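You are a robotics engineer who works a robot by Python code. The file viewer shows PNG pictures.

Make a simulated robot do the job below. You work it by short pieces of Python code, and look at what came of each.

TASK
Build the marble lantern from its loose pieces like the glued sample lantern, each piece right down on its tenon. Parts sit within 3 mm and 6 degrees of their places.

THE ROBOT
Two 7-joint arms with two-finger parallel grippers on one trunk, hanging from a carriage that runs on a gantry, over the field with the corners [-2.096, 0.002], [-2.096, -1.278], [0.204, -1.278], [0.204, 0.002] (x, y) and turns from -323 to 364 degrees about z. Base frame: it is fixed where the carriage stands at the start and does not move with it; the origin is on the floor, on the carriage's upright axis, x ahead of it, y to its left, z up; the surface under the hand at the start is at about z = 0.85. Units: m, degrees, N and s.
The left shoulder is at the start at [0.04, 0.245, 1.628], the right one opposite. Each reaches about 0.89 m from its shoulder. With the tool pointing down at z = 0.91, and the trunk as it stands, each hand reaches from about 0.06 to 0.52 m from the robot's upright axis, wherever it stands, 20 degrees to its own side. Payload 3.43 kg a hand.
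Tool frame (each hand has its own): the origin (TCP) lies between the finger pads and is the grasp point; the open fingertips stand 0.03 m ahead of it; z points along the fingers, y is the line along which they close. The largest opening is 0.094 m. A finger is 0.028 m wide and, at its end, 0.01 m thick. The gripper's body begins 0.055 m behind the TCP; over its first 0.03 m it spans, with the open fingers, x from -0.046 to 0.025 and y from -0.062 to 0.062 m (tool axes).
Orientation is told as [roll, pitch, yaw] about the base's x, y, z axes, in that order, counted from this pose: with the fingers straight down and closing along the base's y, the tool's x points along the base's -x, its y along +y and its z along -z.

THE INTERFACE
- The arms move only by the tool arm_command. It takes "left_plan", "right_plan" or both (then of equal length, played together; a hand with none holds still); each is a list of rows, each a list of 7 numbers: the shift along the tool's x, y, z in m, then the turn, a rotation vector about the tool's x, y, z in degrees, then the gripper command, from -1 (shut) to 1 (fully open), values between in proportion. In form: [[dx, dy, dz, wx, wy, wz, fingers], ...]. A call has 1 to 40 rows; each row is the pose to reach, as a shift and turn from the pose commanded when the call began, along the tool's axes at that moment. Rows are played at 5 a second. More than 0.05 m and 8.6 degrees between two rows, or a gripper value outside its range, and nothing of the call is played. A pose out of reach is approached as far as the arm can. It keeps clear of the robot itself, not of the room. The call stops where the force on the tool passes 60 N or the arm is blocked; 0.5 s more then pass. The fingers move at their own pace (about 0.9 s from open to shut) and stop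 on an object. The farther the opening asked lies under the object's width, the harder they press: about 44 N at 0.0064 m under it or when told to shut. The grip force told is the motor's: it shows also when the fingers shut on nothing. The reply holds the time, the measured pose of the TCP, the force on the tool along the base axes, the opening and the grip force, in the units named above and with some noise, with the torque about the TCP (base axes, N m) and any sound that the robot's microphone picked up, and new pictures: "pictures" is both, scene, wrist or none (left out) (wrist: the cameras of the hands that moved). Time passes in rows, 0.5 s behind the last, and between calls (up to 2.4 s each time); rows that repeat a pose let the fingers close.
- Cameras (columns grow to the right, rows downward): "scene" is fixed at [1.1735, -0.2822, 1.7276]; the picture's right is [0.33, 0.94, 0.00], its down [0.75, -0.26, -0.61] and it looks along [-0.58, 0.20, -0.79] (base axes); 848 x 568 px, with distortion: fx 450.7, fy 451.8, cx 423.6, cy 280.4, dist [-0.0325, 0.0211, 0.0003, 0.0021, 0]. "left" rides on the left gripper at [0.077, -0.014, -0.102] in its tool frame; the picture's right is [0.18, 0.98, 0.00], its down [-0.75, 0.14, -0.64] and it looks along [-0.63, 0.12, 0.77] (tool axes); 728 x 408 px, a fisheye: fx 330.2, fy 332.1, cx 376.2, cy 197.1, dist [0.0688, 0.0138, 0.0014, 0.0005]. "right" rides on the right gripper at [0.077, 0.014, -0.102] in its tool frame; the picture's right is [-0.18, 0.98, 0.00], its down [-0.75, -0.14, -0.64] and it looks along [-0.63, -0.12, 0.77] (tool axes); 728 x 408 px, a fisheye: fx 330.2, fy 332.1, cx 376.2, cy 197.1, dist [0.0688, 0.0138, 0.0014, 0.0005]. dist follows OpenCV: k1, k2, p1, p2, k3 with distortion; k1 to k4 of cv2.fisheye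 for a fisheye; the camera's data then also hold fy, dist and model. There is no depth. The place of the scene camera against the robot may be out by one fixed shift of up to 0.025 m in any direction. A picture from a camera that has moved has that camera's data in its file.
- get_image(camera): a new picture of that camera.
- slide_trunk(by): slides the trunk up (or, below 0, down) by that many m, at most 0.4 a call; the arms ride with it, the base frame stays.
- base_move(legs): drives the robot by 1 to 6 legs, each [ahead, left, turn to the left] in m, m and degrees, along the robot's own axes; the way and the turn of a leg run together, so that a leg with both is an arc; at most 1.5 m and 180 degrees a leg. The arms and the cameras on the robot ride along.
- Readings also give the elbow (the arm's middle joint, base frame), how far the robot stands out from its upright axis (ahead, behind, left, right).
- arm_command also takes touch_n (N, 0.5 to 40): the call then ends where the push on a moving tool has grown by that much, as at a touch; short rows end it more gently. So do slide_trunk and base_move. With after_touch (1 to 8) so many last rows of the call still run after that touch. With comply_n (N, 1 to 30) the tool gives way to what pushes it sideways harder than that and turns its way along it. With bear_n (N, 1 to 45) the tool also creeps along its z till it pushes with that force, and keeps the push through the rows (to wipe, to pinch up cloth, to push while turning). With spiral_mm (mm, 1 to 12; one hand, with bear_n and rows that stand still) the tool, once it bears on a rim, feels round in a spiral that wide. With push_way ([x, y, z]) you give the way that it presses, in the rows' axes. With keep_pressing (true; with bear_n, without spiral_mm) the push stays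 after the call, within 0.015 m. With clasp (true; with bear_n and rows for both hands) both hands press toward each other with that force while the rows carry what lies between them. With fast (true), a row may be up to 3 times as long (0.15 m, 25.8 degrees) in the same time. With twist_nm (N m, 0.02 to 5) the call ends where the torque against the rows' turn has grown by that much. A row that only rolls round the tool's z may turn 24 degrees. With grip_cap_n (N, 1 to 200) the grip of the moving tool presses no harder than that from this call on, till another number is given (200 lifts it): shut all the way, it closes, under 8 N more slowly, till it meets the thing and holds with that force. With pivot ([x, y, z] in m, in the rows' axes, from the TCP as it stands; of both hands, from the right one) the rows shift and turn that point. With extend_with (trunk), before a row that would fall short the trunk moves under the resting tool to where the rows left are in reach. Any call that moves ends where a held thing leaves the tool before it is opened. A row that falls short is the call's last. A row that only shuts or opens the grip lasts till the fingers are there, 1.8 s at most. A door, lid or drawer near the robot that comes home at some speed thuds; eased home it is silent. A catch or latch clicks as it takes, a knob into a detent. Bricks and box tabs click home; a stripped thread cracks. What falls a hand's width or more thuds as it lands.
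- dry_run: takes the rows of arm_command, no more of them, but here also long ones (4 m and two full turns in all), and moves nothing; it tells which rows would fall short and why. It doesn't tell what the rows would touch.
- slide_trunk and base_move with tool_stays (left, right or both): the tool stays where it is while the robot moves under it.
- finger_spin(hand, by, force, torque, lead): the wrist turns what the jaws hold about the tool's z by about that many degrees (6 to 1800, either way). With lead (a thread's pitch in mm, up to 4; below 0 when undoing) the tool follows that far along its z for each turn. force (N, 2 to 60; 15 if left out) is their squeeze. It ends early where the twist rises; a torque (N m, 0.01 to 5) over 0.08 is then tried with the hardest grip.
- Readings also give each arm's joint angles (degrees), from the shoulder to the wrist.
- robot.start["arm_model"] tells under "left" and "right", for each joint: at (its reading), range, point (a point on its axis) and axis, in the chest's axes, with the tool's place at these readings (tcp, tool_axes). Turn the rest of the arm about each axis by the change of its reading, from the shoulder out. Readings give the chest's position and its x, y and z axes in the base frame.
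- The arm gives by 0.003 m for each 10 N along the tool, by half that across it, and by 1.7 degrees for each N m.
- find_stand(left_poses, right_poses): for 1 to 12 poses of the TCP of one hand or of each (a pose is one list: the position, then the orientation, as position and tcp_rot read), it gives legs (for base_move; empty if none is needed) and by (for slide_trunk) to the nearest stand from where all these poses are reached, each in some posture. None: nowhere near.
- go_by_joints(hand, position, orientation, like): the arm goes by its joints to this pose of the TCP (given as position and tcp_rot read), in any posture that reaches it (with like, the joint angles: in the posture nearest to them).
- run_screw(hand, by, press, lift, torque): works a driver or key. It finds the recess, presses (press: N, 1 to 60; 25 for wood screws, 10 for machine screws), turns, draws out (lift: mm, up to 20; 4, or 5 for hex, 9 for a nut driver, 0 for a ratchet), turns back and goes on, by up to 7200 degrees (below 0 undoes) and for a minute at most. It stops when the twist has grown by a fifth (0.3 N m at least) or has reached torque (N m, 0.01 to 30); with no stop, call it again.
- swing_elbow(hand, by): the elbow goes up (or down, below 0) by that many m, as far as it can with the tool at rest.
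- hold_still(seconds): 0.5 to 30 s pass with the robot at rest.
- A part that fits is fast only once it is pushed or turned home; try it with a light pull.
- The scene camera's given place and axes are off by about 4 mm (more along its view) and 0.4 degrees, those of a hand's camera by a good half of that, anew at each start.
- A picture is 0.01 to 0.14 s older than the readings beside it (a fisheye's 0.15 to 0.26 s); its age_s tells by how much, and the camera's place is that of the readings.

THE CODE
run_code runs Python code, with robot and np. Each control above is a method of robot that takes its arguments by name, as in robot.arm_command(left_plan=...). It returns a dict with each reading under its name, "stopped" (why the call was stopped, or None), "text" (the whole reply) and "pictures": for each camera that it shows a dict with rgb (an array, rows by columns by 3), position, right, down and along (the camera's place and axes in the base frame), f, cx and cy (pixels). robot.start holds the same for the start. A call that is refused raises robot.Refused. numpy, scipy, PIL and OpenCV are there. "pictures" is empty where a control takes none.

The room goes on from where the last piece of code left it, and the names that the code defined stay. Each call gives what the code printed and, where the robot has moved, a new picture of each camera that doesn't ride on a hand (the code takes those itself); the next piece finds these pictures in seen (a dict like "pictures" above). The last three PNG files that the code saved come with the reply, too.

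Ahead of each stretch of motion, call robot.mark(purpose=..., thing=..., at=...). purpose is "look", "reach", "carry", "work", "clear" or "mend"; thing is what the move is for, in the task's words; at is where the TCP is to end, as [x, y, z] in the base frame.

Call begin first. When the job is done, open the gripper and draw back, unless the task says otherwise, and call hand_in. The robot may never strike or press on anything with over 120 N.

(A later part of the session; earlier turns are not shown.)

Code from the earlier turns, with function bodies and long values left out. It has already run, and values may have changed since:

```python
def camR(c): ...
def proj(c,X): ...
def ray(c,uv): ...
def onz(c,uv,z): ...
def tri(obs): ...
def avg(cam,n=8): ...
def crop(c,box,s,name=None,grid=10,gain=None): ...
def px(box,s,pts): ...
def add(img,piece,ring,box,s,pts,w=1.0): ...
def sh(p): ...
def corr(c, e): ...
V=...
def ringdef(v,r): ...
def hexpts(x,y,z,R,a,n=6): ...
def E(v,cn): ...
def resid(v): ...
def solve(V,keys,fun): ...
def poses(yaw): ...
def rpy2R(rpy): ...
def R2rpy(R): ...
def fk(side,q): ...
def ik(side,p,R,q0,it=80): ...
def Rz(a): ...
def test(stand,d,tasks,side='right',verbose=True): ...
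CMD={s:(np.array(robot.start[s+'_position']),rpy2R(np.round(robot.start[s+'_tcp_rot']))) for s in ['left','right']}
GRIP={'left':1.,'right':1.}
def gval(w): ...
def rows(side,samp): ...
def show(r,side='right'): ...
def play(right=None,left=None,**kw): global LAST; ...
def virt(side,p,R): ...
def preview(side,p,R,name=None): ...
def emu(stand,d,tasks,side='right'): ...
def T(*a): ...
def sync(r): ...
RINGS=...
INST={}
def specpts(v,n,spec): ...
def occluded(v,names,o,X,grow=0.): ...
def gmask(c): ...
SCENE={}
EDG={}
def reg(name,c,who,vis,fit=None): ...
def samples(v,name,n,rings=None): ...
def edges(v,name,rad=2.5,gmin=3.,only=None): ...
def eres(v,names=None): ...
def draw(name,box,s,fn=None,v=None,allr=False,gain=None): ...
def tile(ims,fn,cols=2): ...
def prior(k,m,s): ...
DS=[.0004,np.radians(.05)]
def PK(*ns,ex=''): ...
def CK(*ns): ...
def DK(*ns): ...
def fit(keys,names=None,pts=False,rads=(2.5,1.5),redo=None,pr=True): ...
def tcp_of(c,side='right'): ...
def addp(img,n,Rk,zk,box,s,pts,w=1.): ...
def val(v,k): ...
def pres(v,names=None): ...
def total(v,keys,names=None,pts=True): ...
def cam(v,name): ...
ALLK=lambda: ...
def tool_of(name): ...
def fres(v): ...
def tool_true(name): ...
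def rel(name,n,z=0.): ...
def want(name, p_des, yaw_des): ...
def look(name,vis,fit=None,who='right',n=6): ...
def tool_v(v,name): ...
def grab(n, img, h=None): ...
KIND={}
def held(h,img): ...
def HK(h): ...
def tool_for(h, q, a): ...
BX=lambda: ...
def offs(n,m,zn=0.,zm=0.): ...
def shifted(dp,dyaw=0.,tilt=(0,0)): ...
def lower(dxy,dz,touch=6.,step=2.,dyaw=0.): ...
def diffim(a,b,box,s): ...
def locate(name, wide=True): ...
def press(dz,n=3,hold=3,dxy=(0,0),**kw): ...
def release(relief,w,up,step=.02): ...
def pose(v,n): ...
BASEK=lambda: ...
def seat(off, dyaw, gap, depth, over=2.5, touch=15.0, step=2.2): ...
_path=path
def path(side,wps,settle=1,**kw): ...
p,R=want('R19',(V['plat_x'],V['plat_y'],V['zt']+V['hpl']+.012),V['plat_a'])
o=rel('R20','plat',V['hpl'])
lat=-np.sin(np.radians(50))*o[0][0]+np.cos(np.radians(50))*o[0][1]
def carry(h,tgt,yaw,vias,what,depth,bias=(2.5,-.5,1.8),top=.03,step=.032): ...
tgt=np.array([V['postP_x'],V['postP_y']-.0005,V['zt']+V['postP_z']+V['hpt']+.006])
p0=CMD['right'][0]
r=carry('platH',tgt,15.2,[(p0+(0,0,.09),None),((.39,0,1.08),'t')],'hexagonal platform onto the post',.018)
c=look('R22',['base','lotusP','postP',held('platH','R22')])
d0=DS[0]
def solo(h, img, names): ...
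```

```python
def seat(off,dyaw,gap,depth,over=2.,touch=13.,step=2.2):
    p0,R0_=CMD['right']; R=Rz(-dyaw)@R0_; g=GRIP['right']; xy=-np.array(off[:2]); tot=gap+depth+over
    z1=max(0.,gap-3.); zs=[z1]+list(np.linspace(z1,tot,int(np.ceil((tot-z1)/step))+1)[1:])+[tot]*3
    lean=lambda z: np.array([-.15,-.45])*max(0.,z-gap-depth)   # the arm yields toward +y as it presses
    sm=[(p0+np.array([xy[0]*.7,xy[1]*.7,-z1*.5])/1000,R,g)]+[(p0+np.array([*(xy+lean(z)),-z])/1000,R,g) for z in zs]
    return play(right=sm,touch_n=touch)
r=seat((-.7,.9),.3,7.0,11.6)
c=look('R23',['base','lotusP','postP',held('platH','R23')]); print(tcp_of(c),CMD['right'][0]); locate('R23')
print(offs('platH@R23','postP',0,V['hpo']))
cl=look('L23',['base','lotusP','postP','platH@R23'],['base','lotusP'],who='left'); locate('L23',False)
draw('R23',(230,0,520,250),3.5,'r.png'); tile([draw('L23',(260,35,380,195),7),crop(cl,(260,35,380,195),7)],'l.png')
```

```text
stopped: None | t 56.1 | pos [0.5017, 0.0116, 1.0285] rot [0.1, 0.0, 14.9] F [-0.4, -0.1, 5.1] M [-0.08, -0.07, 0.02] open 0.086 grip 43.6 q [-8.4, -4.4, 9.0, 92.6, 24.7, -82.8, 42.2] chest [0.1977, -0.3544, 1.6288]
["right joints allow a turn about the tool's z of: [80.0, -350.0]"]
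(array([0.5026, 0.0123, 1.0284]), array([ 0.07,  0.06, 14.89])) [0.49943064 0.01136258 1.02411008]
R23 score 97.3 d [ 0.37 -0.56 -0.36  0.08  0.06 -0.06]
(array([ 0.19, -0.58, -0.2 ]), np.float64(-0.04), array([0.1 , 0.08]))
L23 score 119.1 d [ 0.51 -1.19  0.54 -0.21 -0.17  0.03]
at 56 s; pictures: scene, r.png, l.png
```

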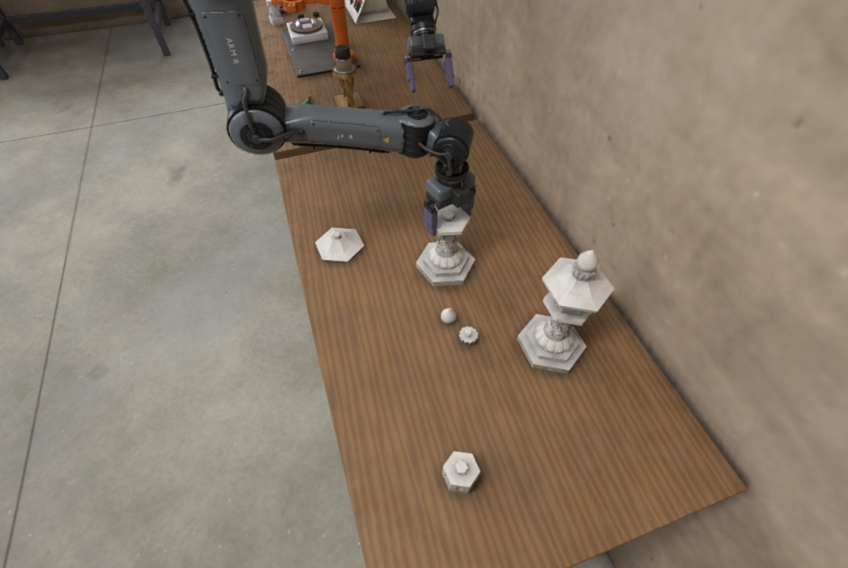

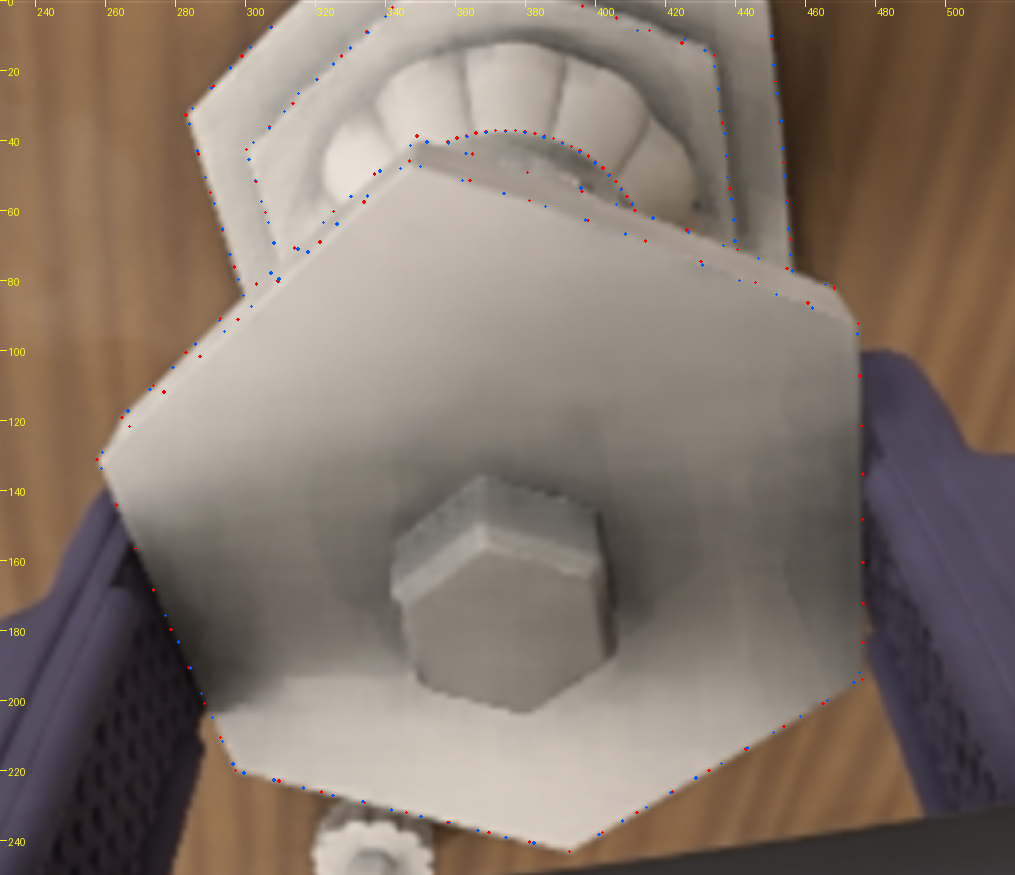

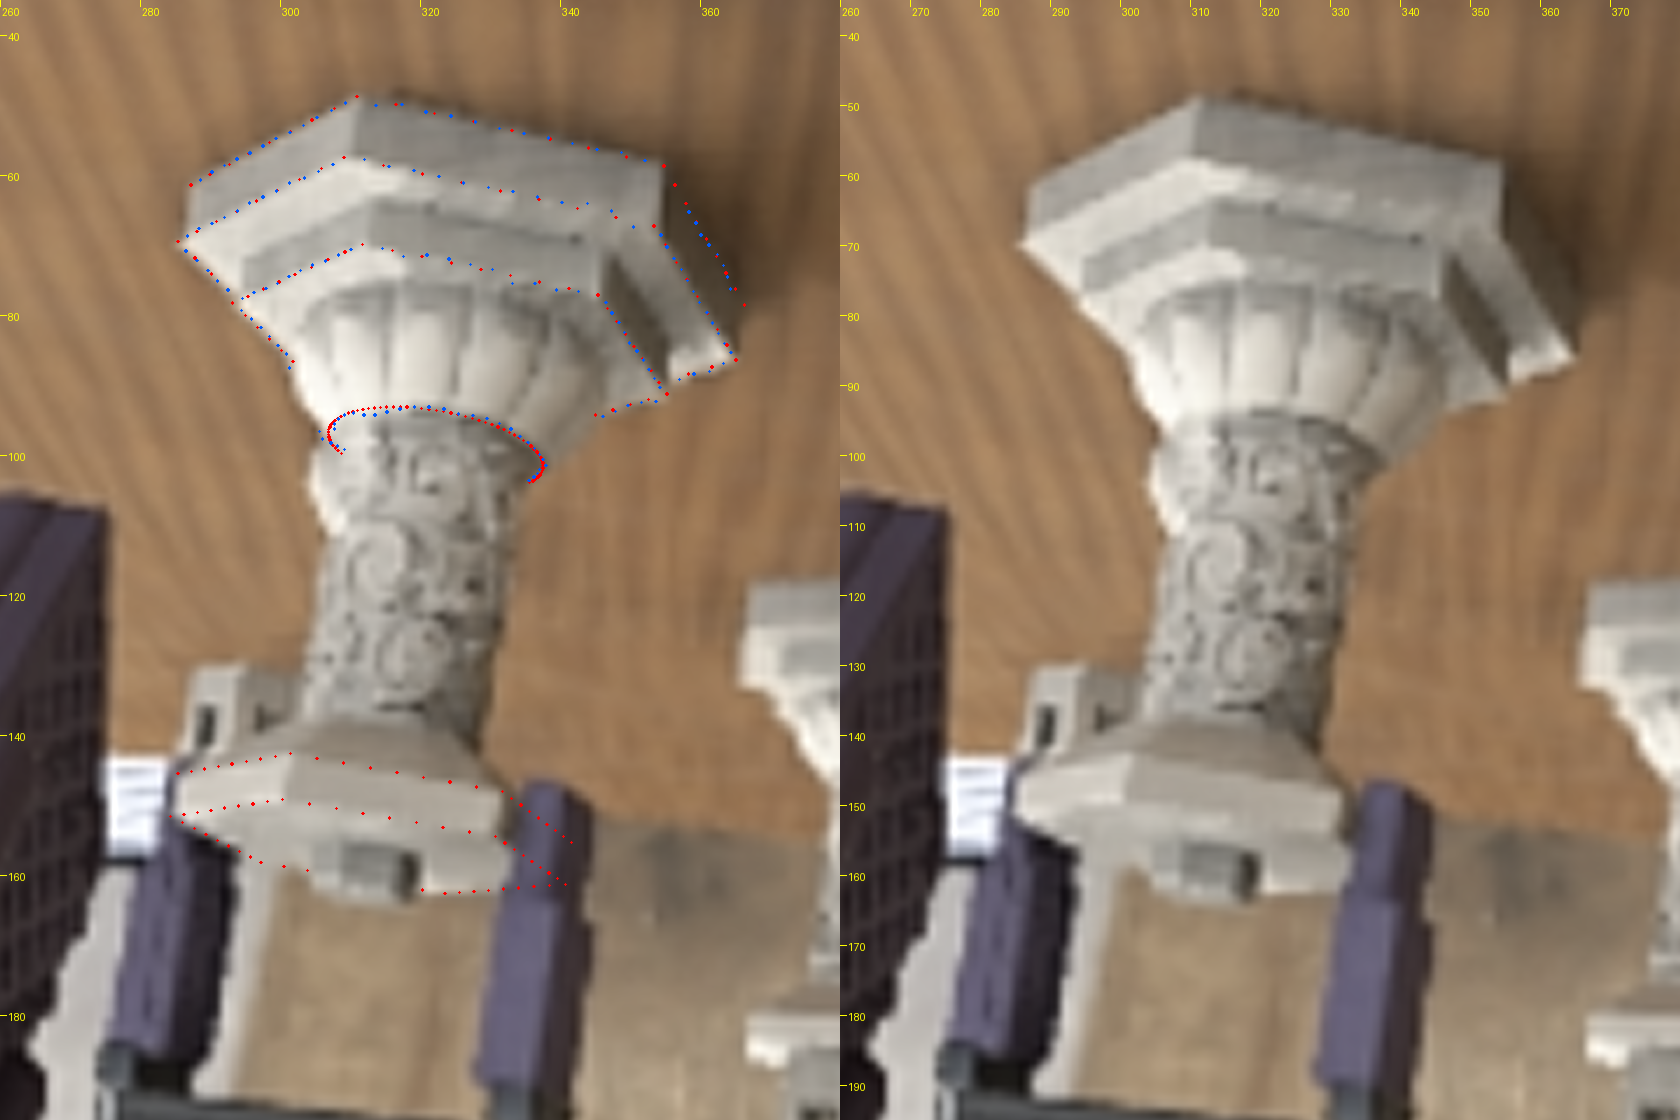

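```python
robot.mark(purpose='clear',thing='hexagonal platform',at=[float(x) for x in CMD['right'][0]+(0,0,.06)])
r=release(2.,.094,(0,0,.058),step=.02)
INST['platP']='plat'; V.update(platP_x=V['postP_x'],platP_y=V['postP_y']-.0005,platP_a=15.,platP_z=V['postP_z']+V['hpo'])
TW=['base','lotusP','postP','platP']
c=look('R24',TW); print(tcp_of(c),CMD['right'][0]); locate('R24')
cl=look('L24',TW,who='left'); locate('L24',False)
sd=fit(PK('platP',ex='z')+DK('R24','L24'),names=['R24','L24'],rads=(2.5,1.5))
print(offs('platP','postP',0,V['hpo']),offs('platP','base'),'top',V['platP_z']+V['hpl'],'sample',V['zplb']+V['tpl'])
tile([draw('R24',(260,0,480,270),4.5),draw('L24',(260,35,380,195),7)],'r.png')
pp=path('right',[((.62,-.03,1.10),10.,gval(.085)),((V['fire_x']-.003,V['fire_y'],1.095),3.2,gval(.085))],blend=.06)
print(robot.dry_run(right_plan=rows('right',pp))['text'])
```

```text
stopped: None | t 58.3 | pos [0.502, 0.0118, 1.0867] rot [0.1, -0.1, 14.8] F [0.0, -0.6, -0.1] M [0.01, -0.02, 0.0] open 0.0941 grip 0.1 q [-10.4, 0.7, 3.7, 103.0, 27.8, -92.9, 45.1] chest [0.1977, -0.3545, 1.6287]
["right joints allow a turn about the tool's z of: [160.0, -290.0]"]
(array([0.5009, 0.0113, 1.0871]), array([ 0.06, -0.15, 14.89])) [0.49943064 0.01136258 1.08411008]
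R24 score 102.1 d [ 1.48 -0.75  0.63  0.04  0.14  0.09]
L24 score 171.1 d [ 0.39 -1.    0.1  -0.29 -0.14  0.23]
{'platP_x': (501.01, 0.24), 'platP_y': (12.51, 0.18), 'platP_a': (15.02, 0.19), 'platP_z': (139.49, 0.26)}
rms px {'R24': 0.25, 'L24': 0.35}
(array([ 0.01, -0.61,  0.03]), np.float64(0.02), array([0., 0.])) (array([  0.26,   0.75, 139.49]), np.float64(-0.36), array([0., 0.])) top 0.1654158008970409 sample 0.16611273270753546
every row is in reach
at 58 s; pictures: scene, r.png
```

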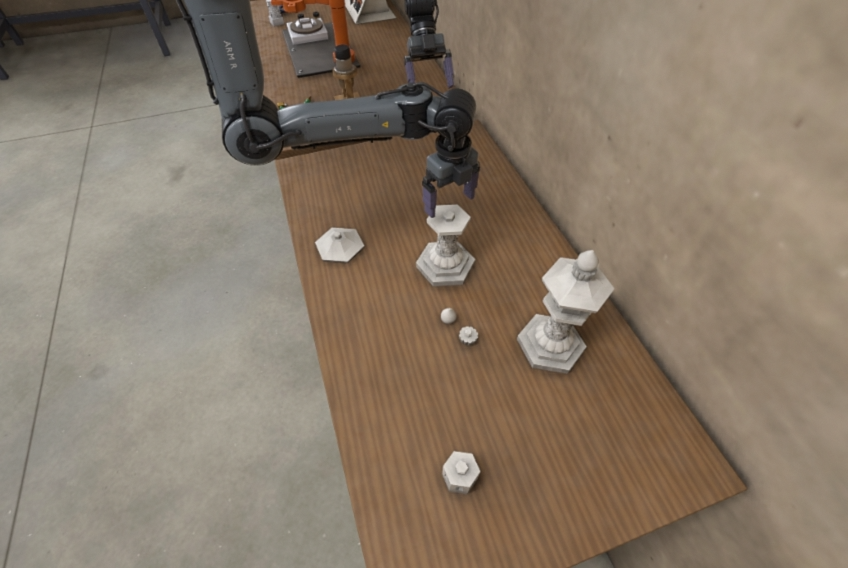

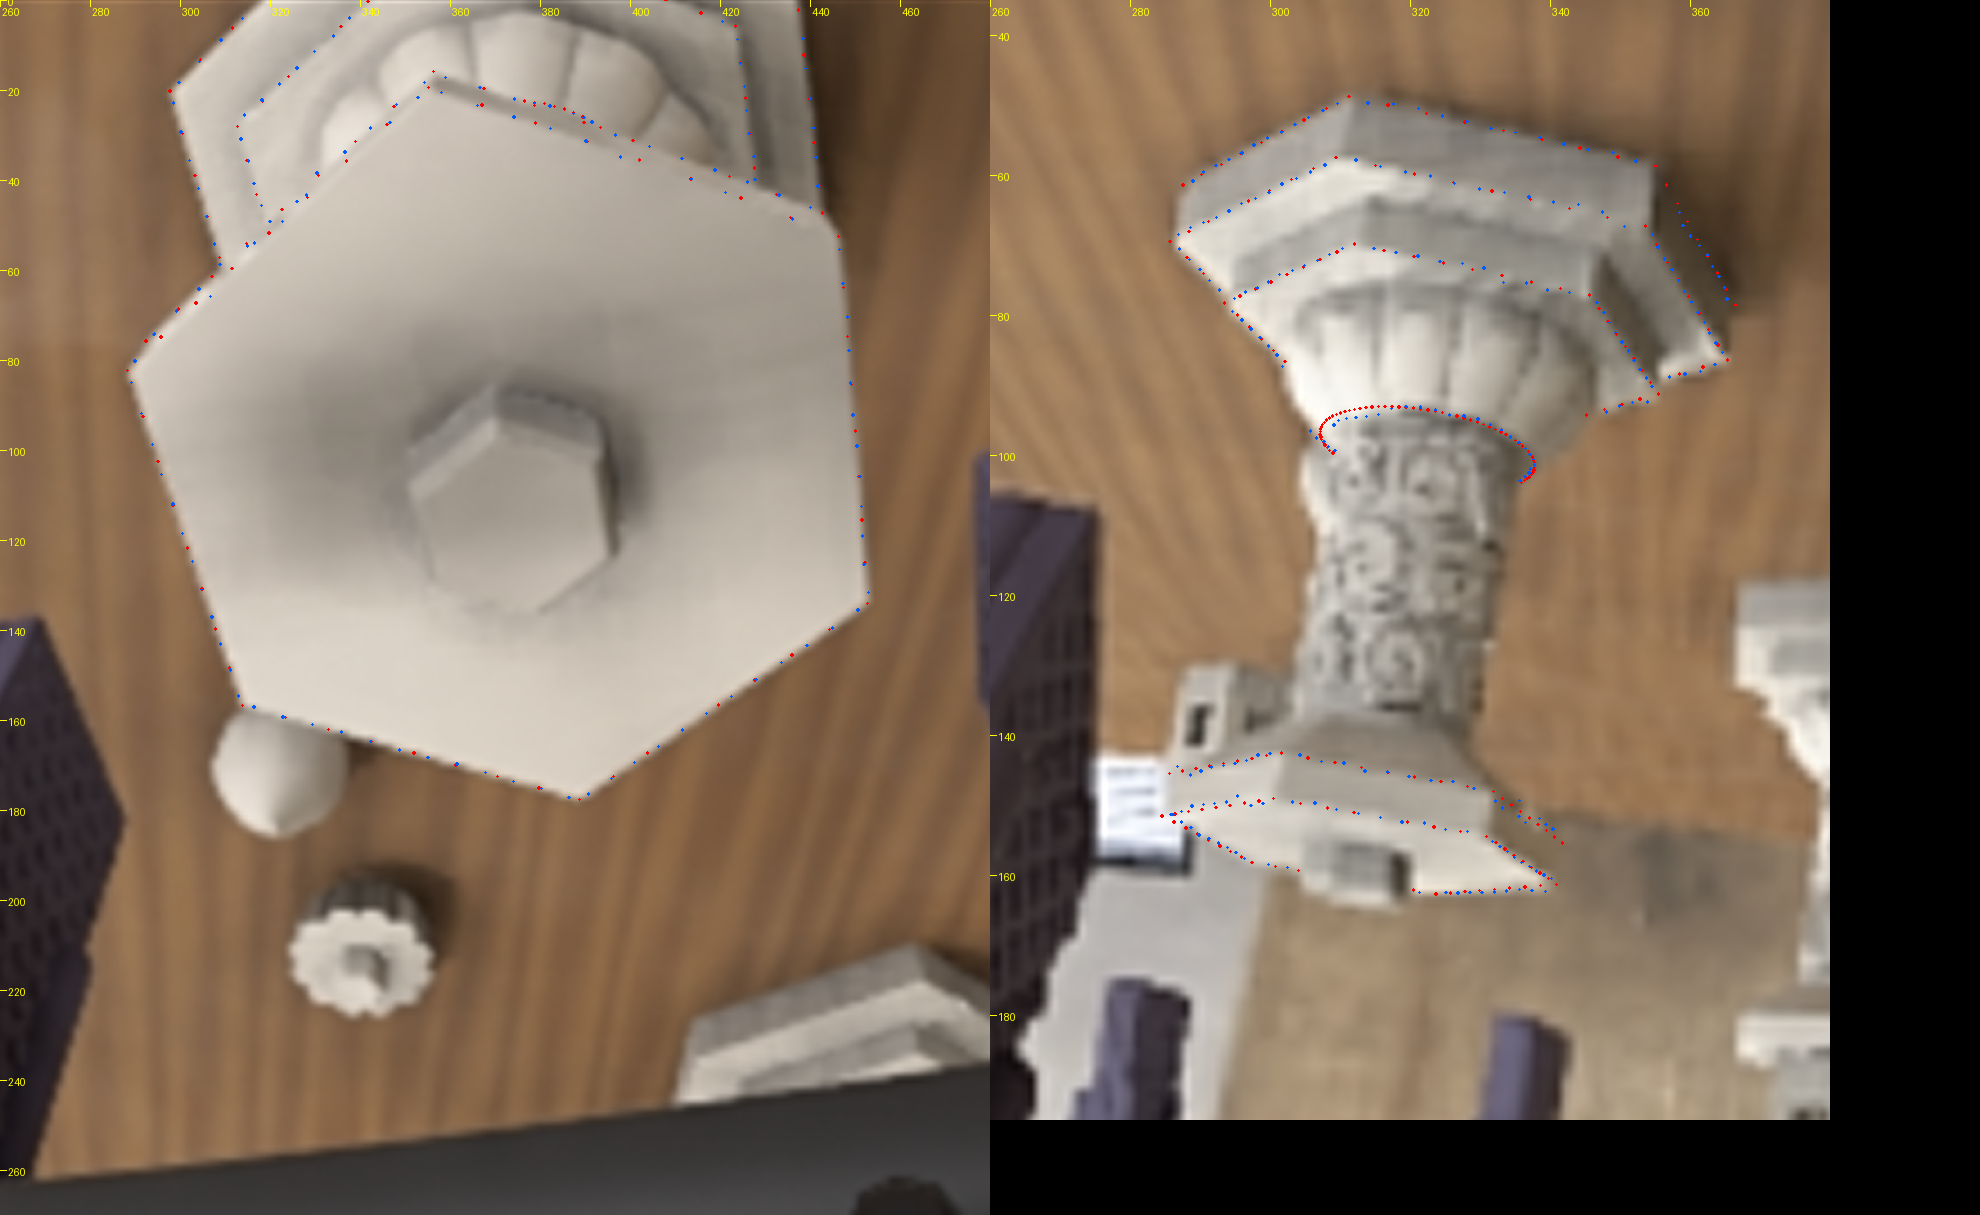

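```python
robot.mark(purpose='reach',thing='window box of the lantern',at=[float(V['fire_x']),float(V['fire_y']),.903])
r=play(right=pp)
assert not r['stopped']
r=robot.slide_trunk(by=-.14); show(r); show(r,'left'); print(r['left_elbow'],r['right_elbow'])
for s in CMD: CMD[s]=(CMD[s][0]-(0,0,.14),CMD[s][1])
c=look('R25',['fire']); print(tcp_of(c),CMD['right'][0]); locate('R25')
print(rel('R25','fire',V['hfb']))
draw('R25',(260,0,500,220),6,'r.png',allr=True)
```

```text
stopped: None | t 61.8 | pos [0.9851, -0.145, 1.097] rot [-0.1, 0.0, 3.2] F [-1.1, 0.0, -0.2] M [0.0, -0.03, 0.0] open 0.0855 grip 0.0 q [11.8, 31.8, 70.8, 48.9, 10.3, -82.4, 3.9] chest [0.1975, -0.3545, 1.6287]
["right joints allow a turn about the tool's z of: [240.0, -260.0]"]
stopped: None | t 64.1 | pos [0.9865, -0.1445, 0.9584] rot [-0.2, -0.1, 3.2] F [-0.3, -0.4, 0.0] M [-0.03, -0.01, -0.02] open 0.0855 grip 0.1 q [11.6, 31.9, 70.9, 48.6, 9.1, -82.1, 5.0] chest [0.198, -0.3554, 1.4906]
stopped: None | t 64.1 | pos [0.07, 0.1204, 0.9699] rot [0.1, -45.2, -5.7] F [0.1, -0.3, 0.1] M [-0.02, -0.02, 0.01] open 0.094 grip 0.1 q [37.6, 28.5, -51.8, 61.4, -67.9, 4.6, 2.0] chest [0.198, -0.3554, 1.4906]
[-0.1954, -0.1189, 1.2549] [0.647, -0.2405, 1.2243]
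(array([ 0.9875, -0.1452,  0.9585]), array([-0.01, -0.13,  3.34])) [ 0.98426115 -0.1432525   0.955     ]
R25 score 83.0 d [ 0.3  -1.56 -2.33 -0.37 -0.04  0.13]
(array([  2.42,   1.3 , -55.6 ]), np.float64(-0.19), array([-0.01, -0.11,  3.35]))
at 64 s; pictures: scene, r.png
```

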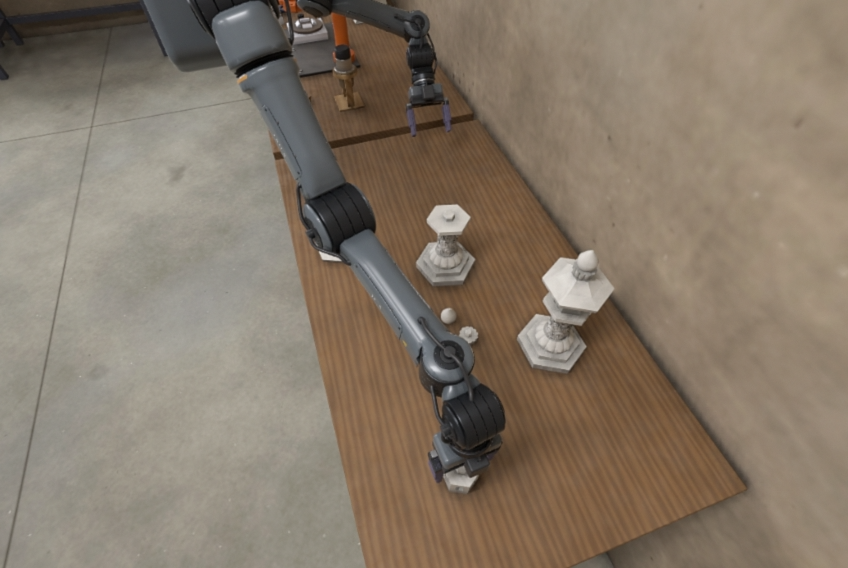

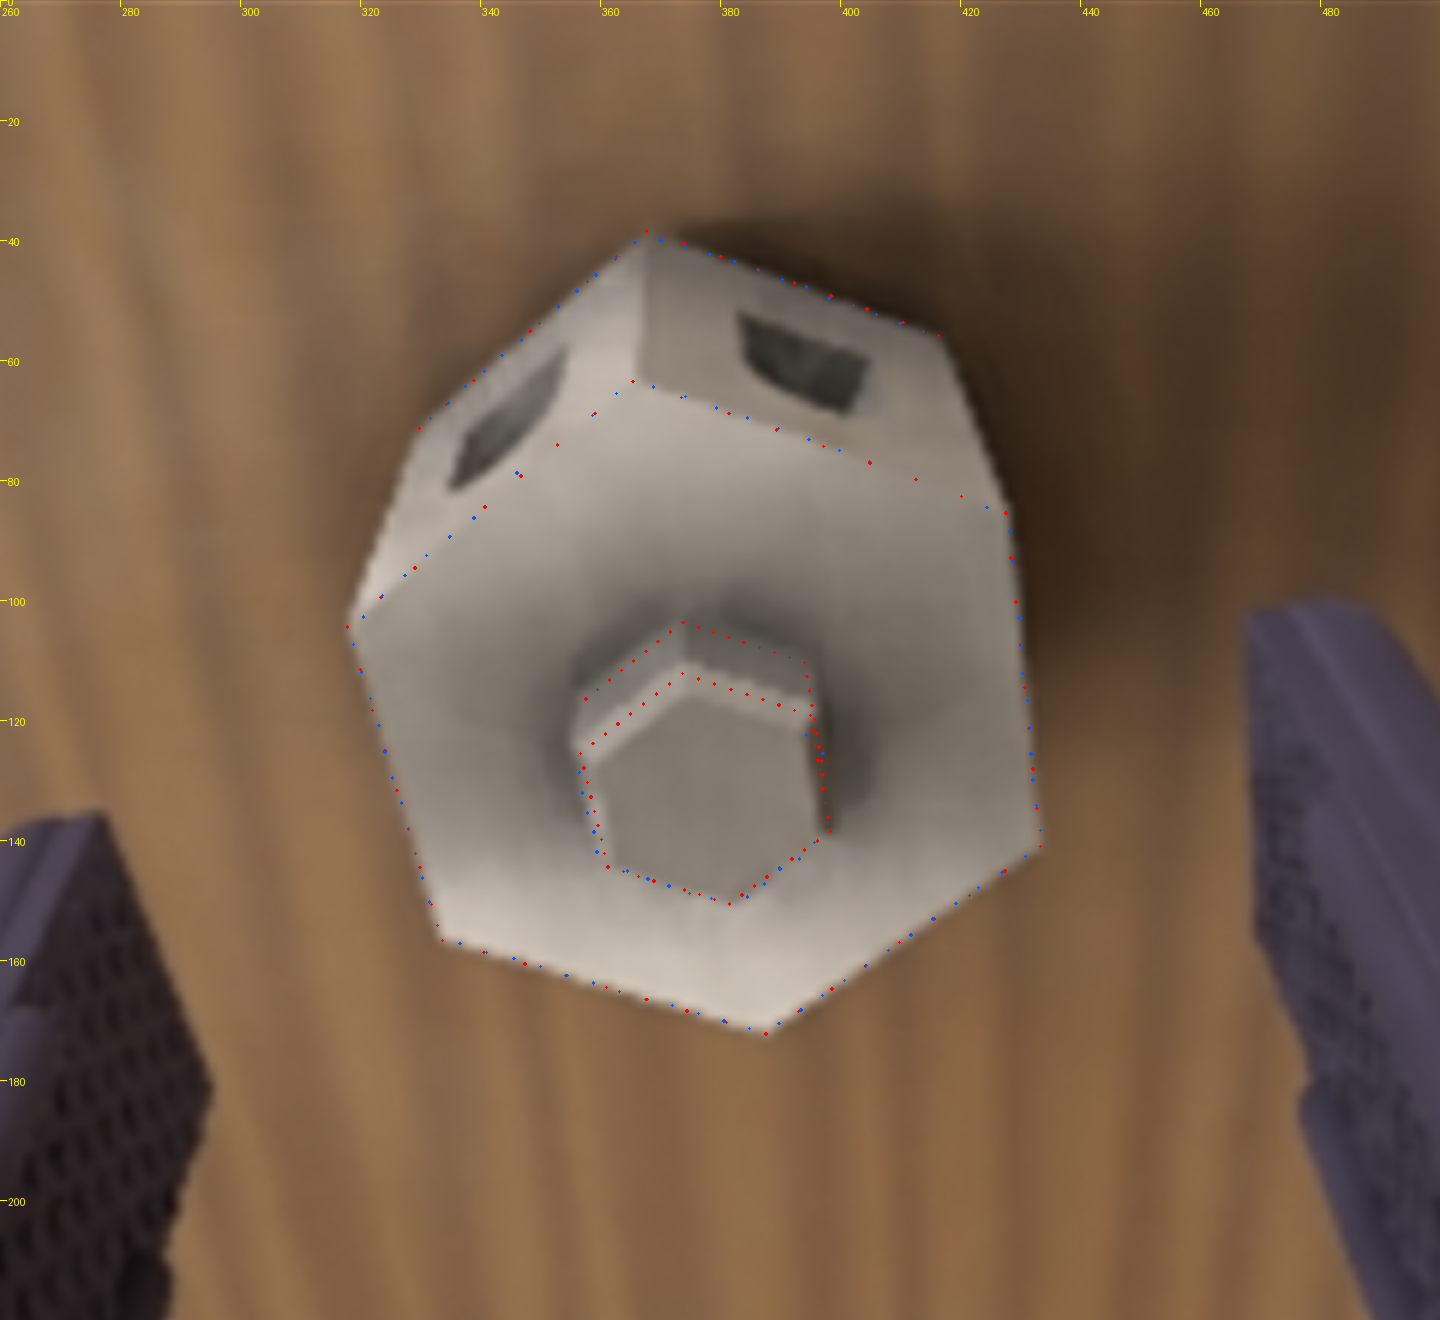

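```python
RINGS['fire']=[(0,0),(0,1)]
p,R=want('R25',(V['fire_x'],V['fire_y'],V['zt']+V['hfb']+.001),V['fire_a']-60)
pp=path('right',[(p,R,gval(.074))],step=.02)
t=robot.dry_run(right_plan=rows('right',pp))['text']; print(t); assert 'every' in t
r=play(right=pp)
c=look('R26',['fire']); print(tcp_of(c),CMD['right'][0]); locate('R26'); o=rel('R26','fire',V['hfb']); print(o)
if abs(o[0][1])<2 and np.abs(r['right_ft_force']).max()<3:
    r=play(right=[(*CMD['right'],-1.)]); grab('fire','R26')
    c=look('R27',[held('fireH','R27')]); sd=fit(HK('fireH'),names=['R27'],rads=(4,2.5,1.5))
    draw('R27',(260,40,500,260),5,'r.png',allr=True)
else: draw('R26',(260,40,500,260),5,'r.png',allr=True)
```

```text
every row is in reach
stopped: None | t 66.1 | pos [0.9877, -0.145, 0.904] rot [-0.2, 0.0, 3.2] F [-0.6, 0.5, 0.1] M [-0.02, 0.02, 0.03] open 0.075 grip 0.0 q [14.4, 38.0, 70.8, 29.3, 6.6, -69.4, 6.7] chest [0.1969, -0.3547, 1.4887]
["right joints allow a turn about the tool's z of: [190.0, -220.0]"]
(array([ 0.9876, -0.144 ,  0.9041]), array([-0.1 , -0.08,  3.34])) [ 0.98668136 -0.14195327  0.90039704]
R26 score 60.2 d [ 0.28  0.18 -1.58 -1.17 -0.17  0.21]
(array([ 0.58,  0.28, -1.74]), np.float64(-0.2), array([-0.08, -0.01,  3.35]))
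stopped: None | t 67.6 | pos [0.9877, -0.145, 0.9038] rot [-0.2, 0.0, 3.0] F [0.4, -0.4, 0.0] M [-0.05, -0.05, -0.03] open 0.0607 grip 44.4 q [14.5, 38.1, 70.7, 29.1, 6.8, -69.4, 6.9] chest [0.1969, -0.3547, 1.4887]
["right joints allow a turn about the tool's z of: [190.0, -220.0]"]
fireH [  0.58   0.32 -54.87] -0.2 [0.08 0.01 0.  ]
{'fireH_x': (0.58, 0.11), 'fireH_y': (0.14, 0.13), 'fireH_z': (-55.77, 0.17), 'fireH_a': (-0.19, 0.28), 'fireH_tx': (0.74, 2.68), 'fireH_ty': (-3.3, 1.91)}
rms px {'R27': 0.15}
at 68 s; pictures: scene, r.png
```

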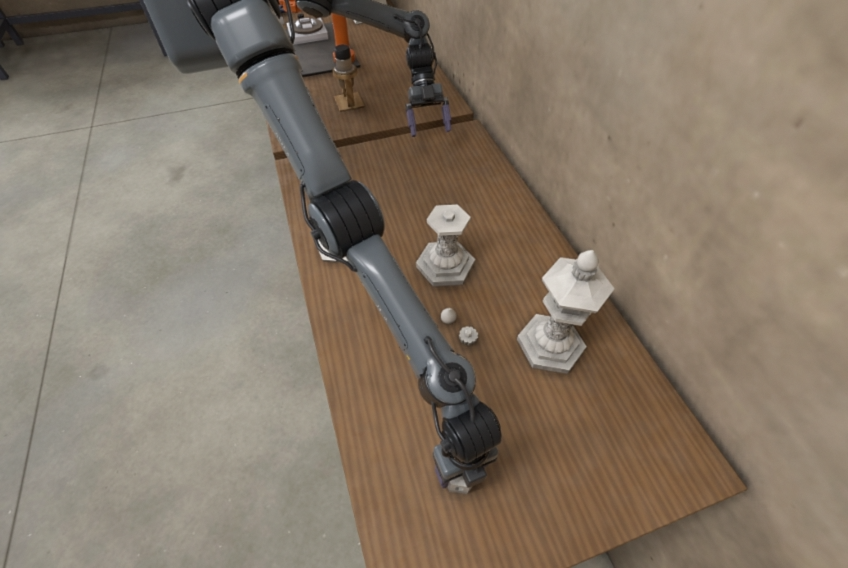

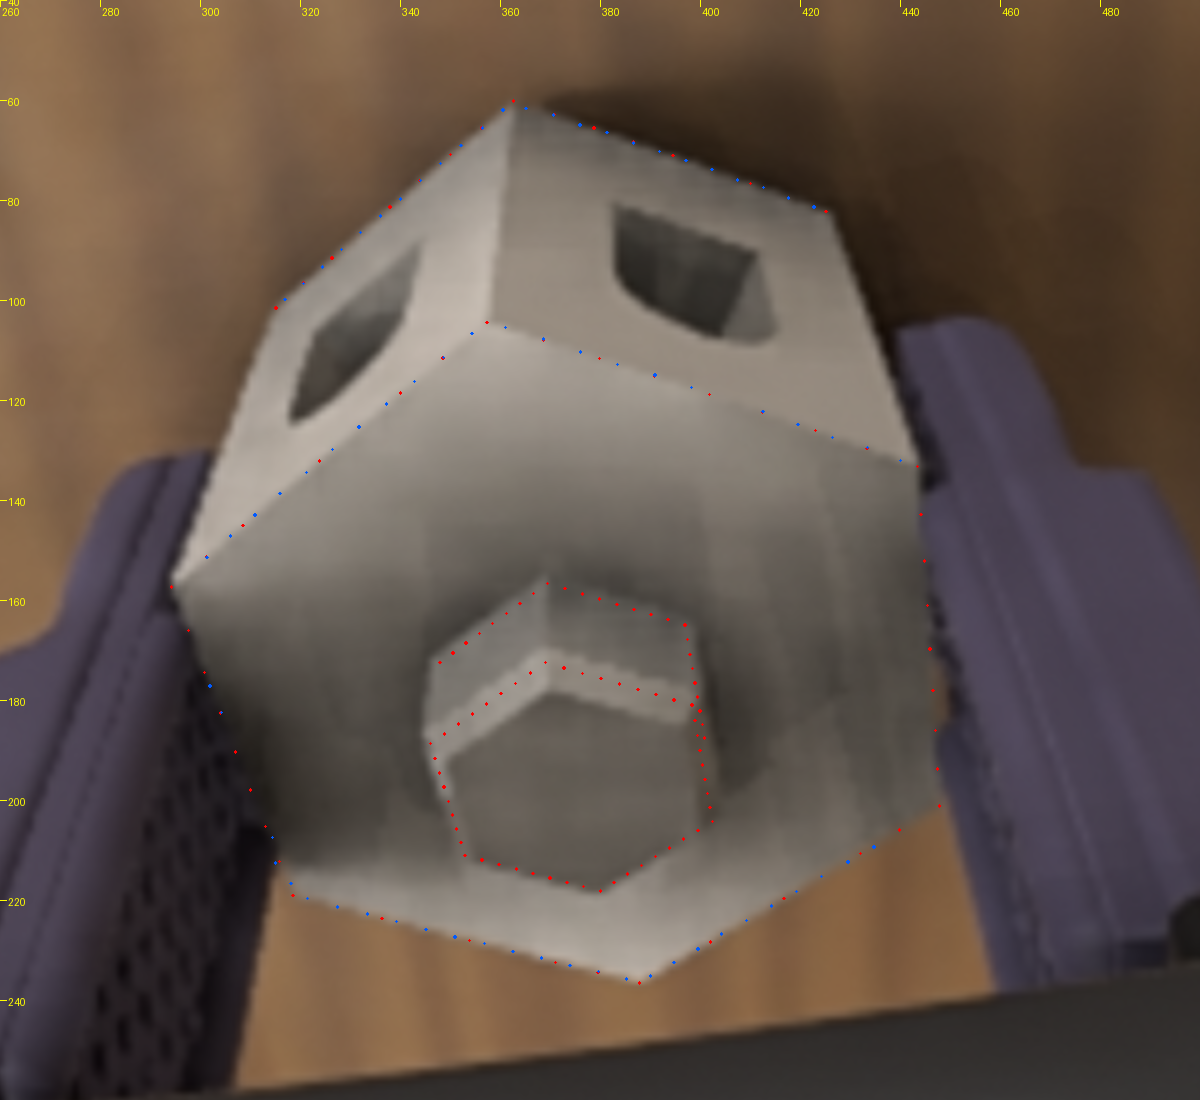

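```python
tgt=np.array([V['platP_x'],V['platP_y']-.0004,V['zt']+V['platP_z']+V['hplt']+.006])
p,R=tool_for('fireH',tgt,15.2)
robot.mark(purpose='carry',thing='window box onto the platform',at=[float(x) for x in p-(0,0,.018)])
r=robot.slide_trunk(by=.14); show(r); print(r['trunk travel left (down, up)'])
for s in CMD: CMD[s]=(CMD[s][0]+(0,0,.14),CMD[s][1])
c=look('R28',[held('fireH','R28')]); sd=fit(HK('fireH'),names=['R28'],rads=(3,1.5))
assert not r['stopped'] and r['right_opening']>.055
r=carry('fireH',tgt,15.2,[((.80,-.085,1.12),'t')],'window box onto the platform',.018,bias=(1.,-.3,2.5),step=.036)
c=look('R29',TW+[held('fireH','R29')]); print(tcp_of(c),CMD['right'][0]); locate('R29')
sd=fit(HK('fireH')+DK('R29'),names=['R29'],rads=(2,1.5))
print(offs('fireH@R29','platP',0,V['hplt']))
cl=look('L29',TW+['fireH@R29'],TW,who='left'); locate('L29',False)
tile([draw('R29',(260,0,480,270),4.5),draw('L29',(260,35,380,215),7,allr=True)],'r.png')
```

```text
stopped: None | t 69.8 | pos [0.9866, -0.1452, 1.0434] rot [-0.2, 0.0, 3.0] F [0.0, 0.0, -3.1] M [-0.03, 0.02, 0.0] open 0.0607 grip 43.9 q [14.3, 38.0, 70.7, 29.2, 6.2, -69.2, 7.6] chest [0.1956, -0.3546, 1.6283]
[-0.781, 0.0]
{'fireH_x': (0.59, 0.11), 'fireH_y': (0.14, 0.12), 'fireH_z': (-55.78, 0.16), 'fireH_a': (-0.21, 0.28), 'fireH_tx': (0.74, 2.61), 'fireH_ty': (-3.32, 1.85)}
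rms px {'R28': 0.16}
[0.5006 0.0119 1.09  ] [-0.04  0.19 15.41]
every row is in reach 18
stopped: None | t 74.1 | pos [0.5003, 0.0106, 1.0877] rot [-0.2, 0.1, 15.2] F [0.0, 1.0, -3.5] M [0.0, -0.03, 0.01] open 0.0607 grip 43.9 q [-11.0, 0.3, 5.1, 104.2, 21.4, -93.6, 49.8] chest [0.1958, -0.3546, 1.6284]
["right joints allow a turn about the tool's z of: [160.0, -290.0]"]
(array([0.501 , 0.0104, 1.09  ]), array([-0.18,  0.12, 15.31])) [0.4996447  0.01221256 1.08749467]
R29 score 123.2 d [ 0.24 -3.26 -0.82 -0.04  0.2   0.14]
{'fireH_x': (0.72, 0.12), 'fireH_y': (0.21, 0.13), 'fireH_z': (-55.72, 0.16), 'fireH_a': (-0.01, 0.28), 'fireH_tx': (0.86, 2.71), 'fireH_ty': (-4.31, 1.94)}
rms px {'R29': 0.27}
(array([-2.58, -2.15,  4.4 ]), np.float64(0.28), array([-0.16,  0.08]))
L29 score 173.0 d [ 0.86 -1.39 -0.31 -0.2  -0.12  0.24]
at 74 s; pictures: scene, r.png
```

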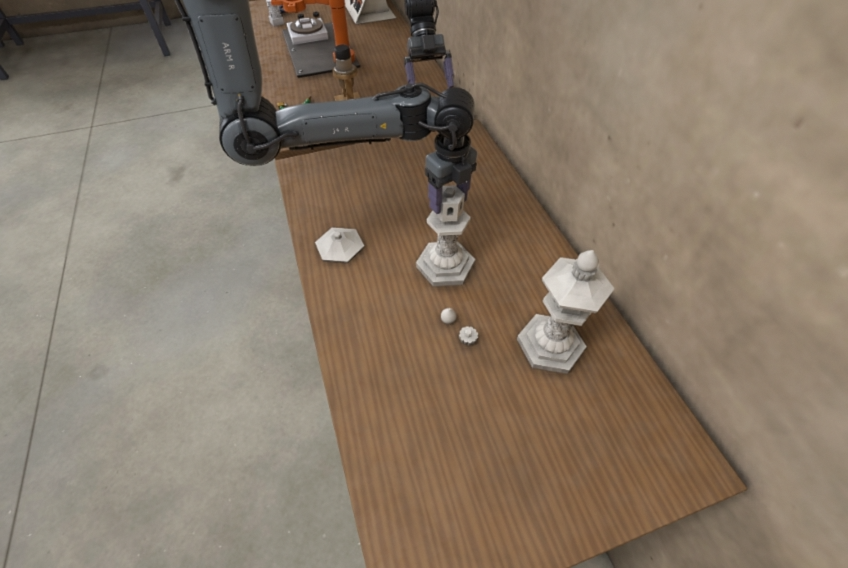

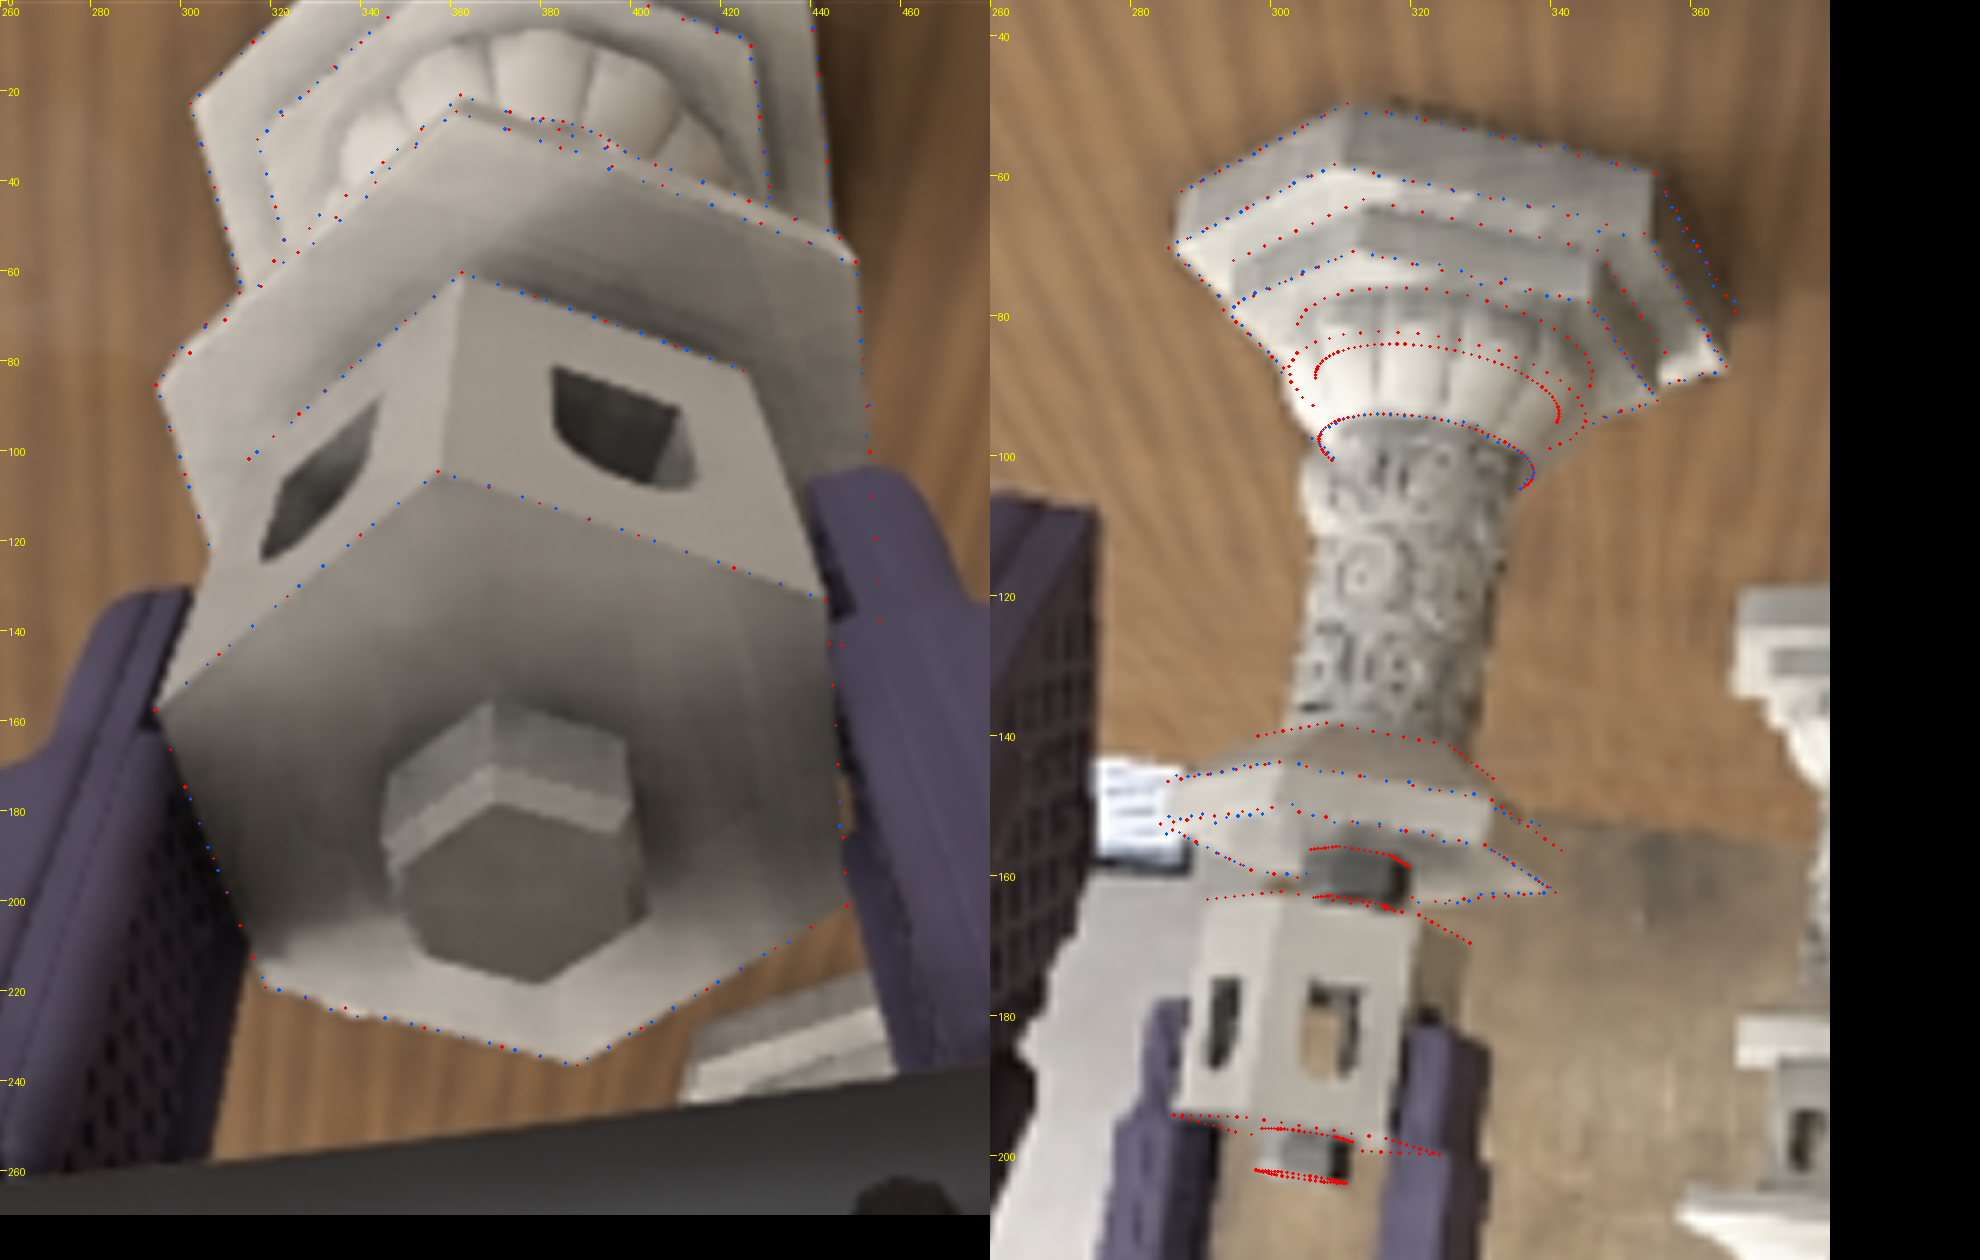

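```python
r=seat((-2.5,-1.8),.25,4.4,12.0)
c=look('R30',TW+[held('fireH','R30')]); print(tcp_of(c),CMD['right'][0]); locate('R30')
print(offs('fireH@R30','platP',0,V['hpl']))
cl=look('L30',TW+['fireH@R30'],TW,who='left'); locate('L30',False)
tile([draw('R30',(260,0,480,270),4.5),draw('L30',(260,35,380,215),7)],'r.png')
```

```text
stopped: None | t 76.9 | pos [0.5019, 0.012, 1.0723] rot [-0.1, 0.1, 15.2] F [-1.5, 0.5, 1.3] M [-0.01, 0.01, -0.02] open 0.0607 grip 44.0 q [-10.4, -0.9, 6.5, 101.0, 21.0, -90.8, 48.5] chest [0.1958, -0.3545, 1.6284]
["right joints allow a turn about the tool's z of: [170.0, -300.0]"]
(array([0.5031, 0.0128, 1.0717]), array([-0.13,  0.14, 15.27])) [0.5018447  0.01311256 1.06909467]
R30 score 106.8 d [ 0.01 -2.76 -1.18  4.71  0.75  0.71]
(array([ 0.51,  0.2 , -0.37]), np.float64(0.25), array([-0.4 ,  0.09]))
L30 score 157.1 d [ 0.91 -1.47  0.12 -0.15 -0.14  0.45]
at 77 s; pictures: scene, r.png
```

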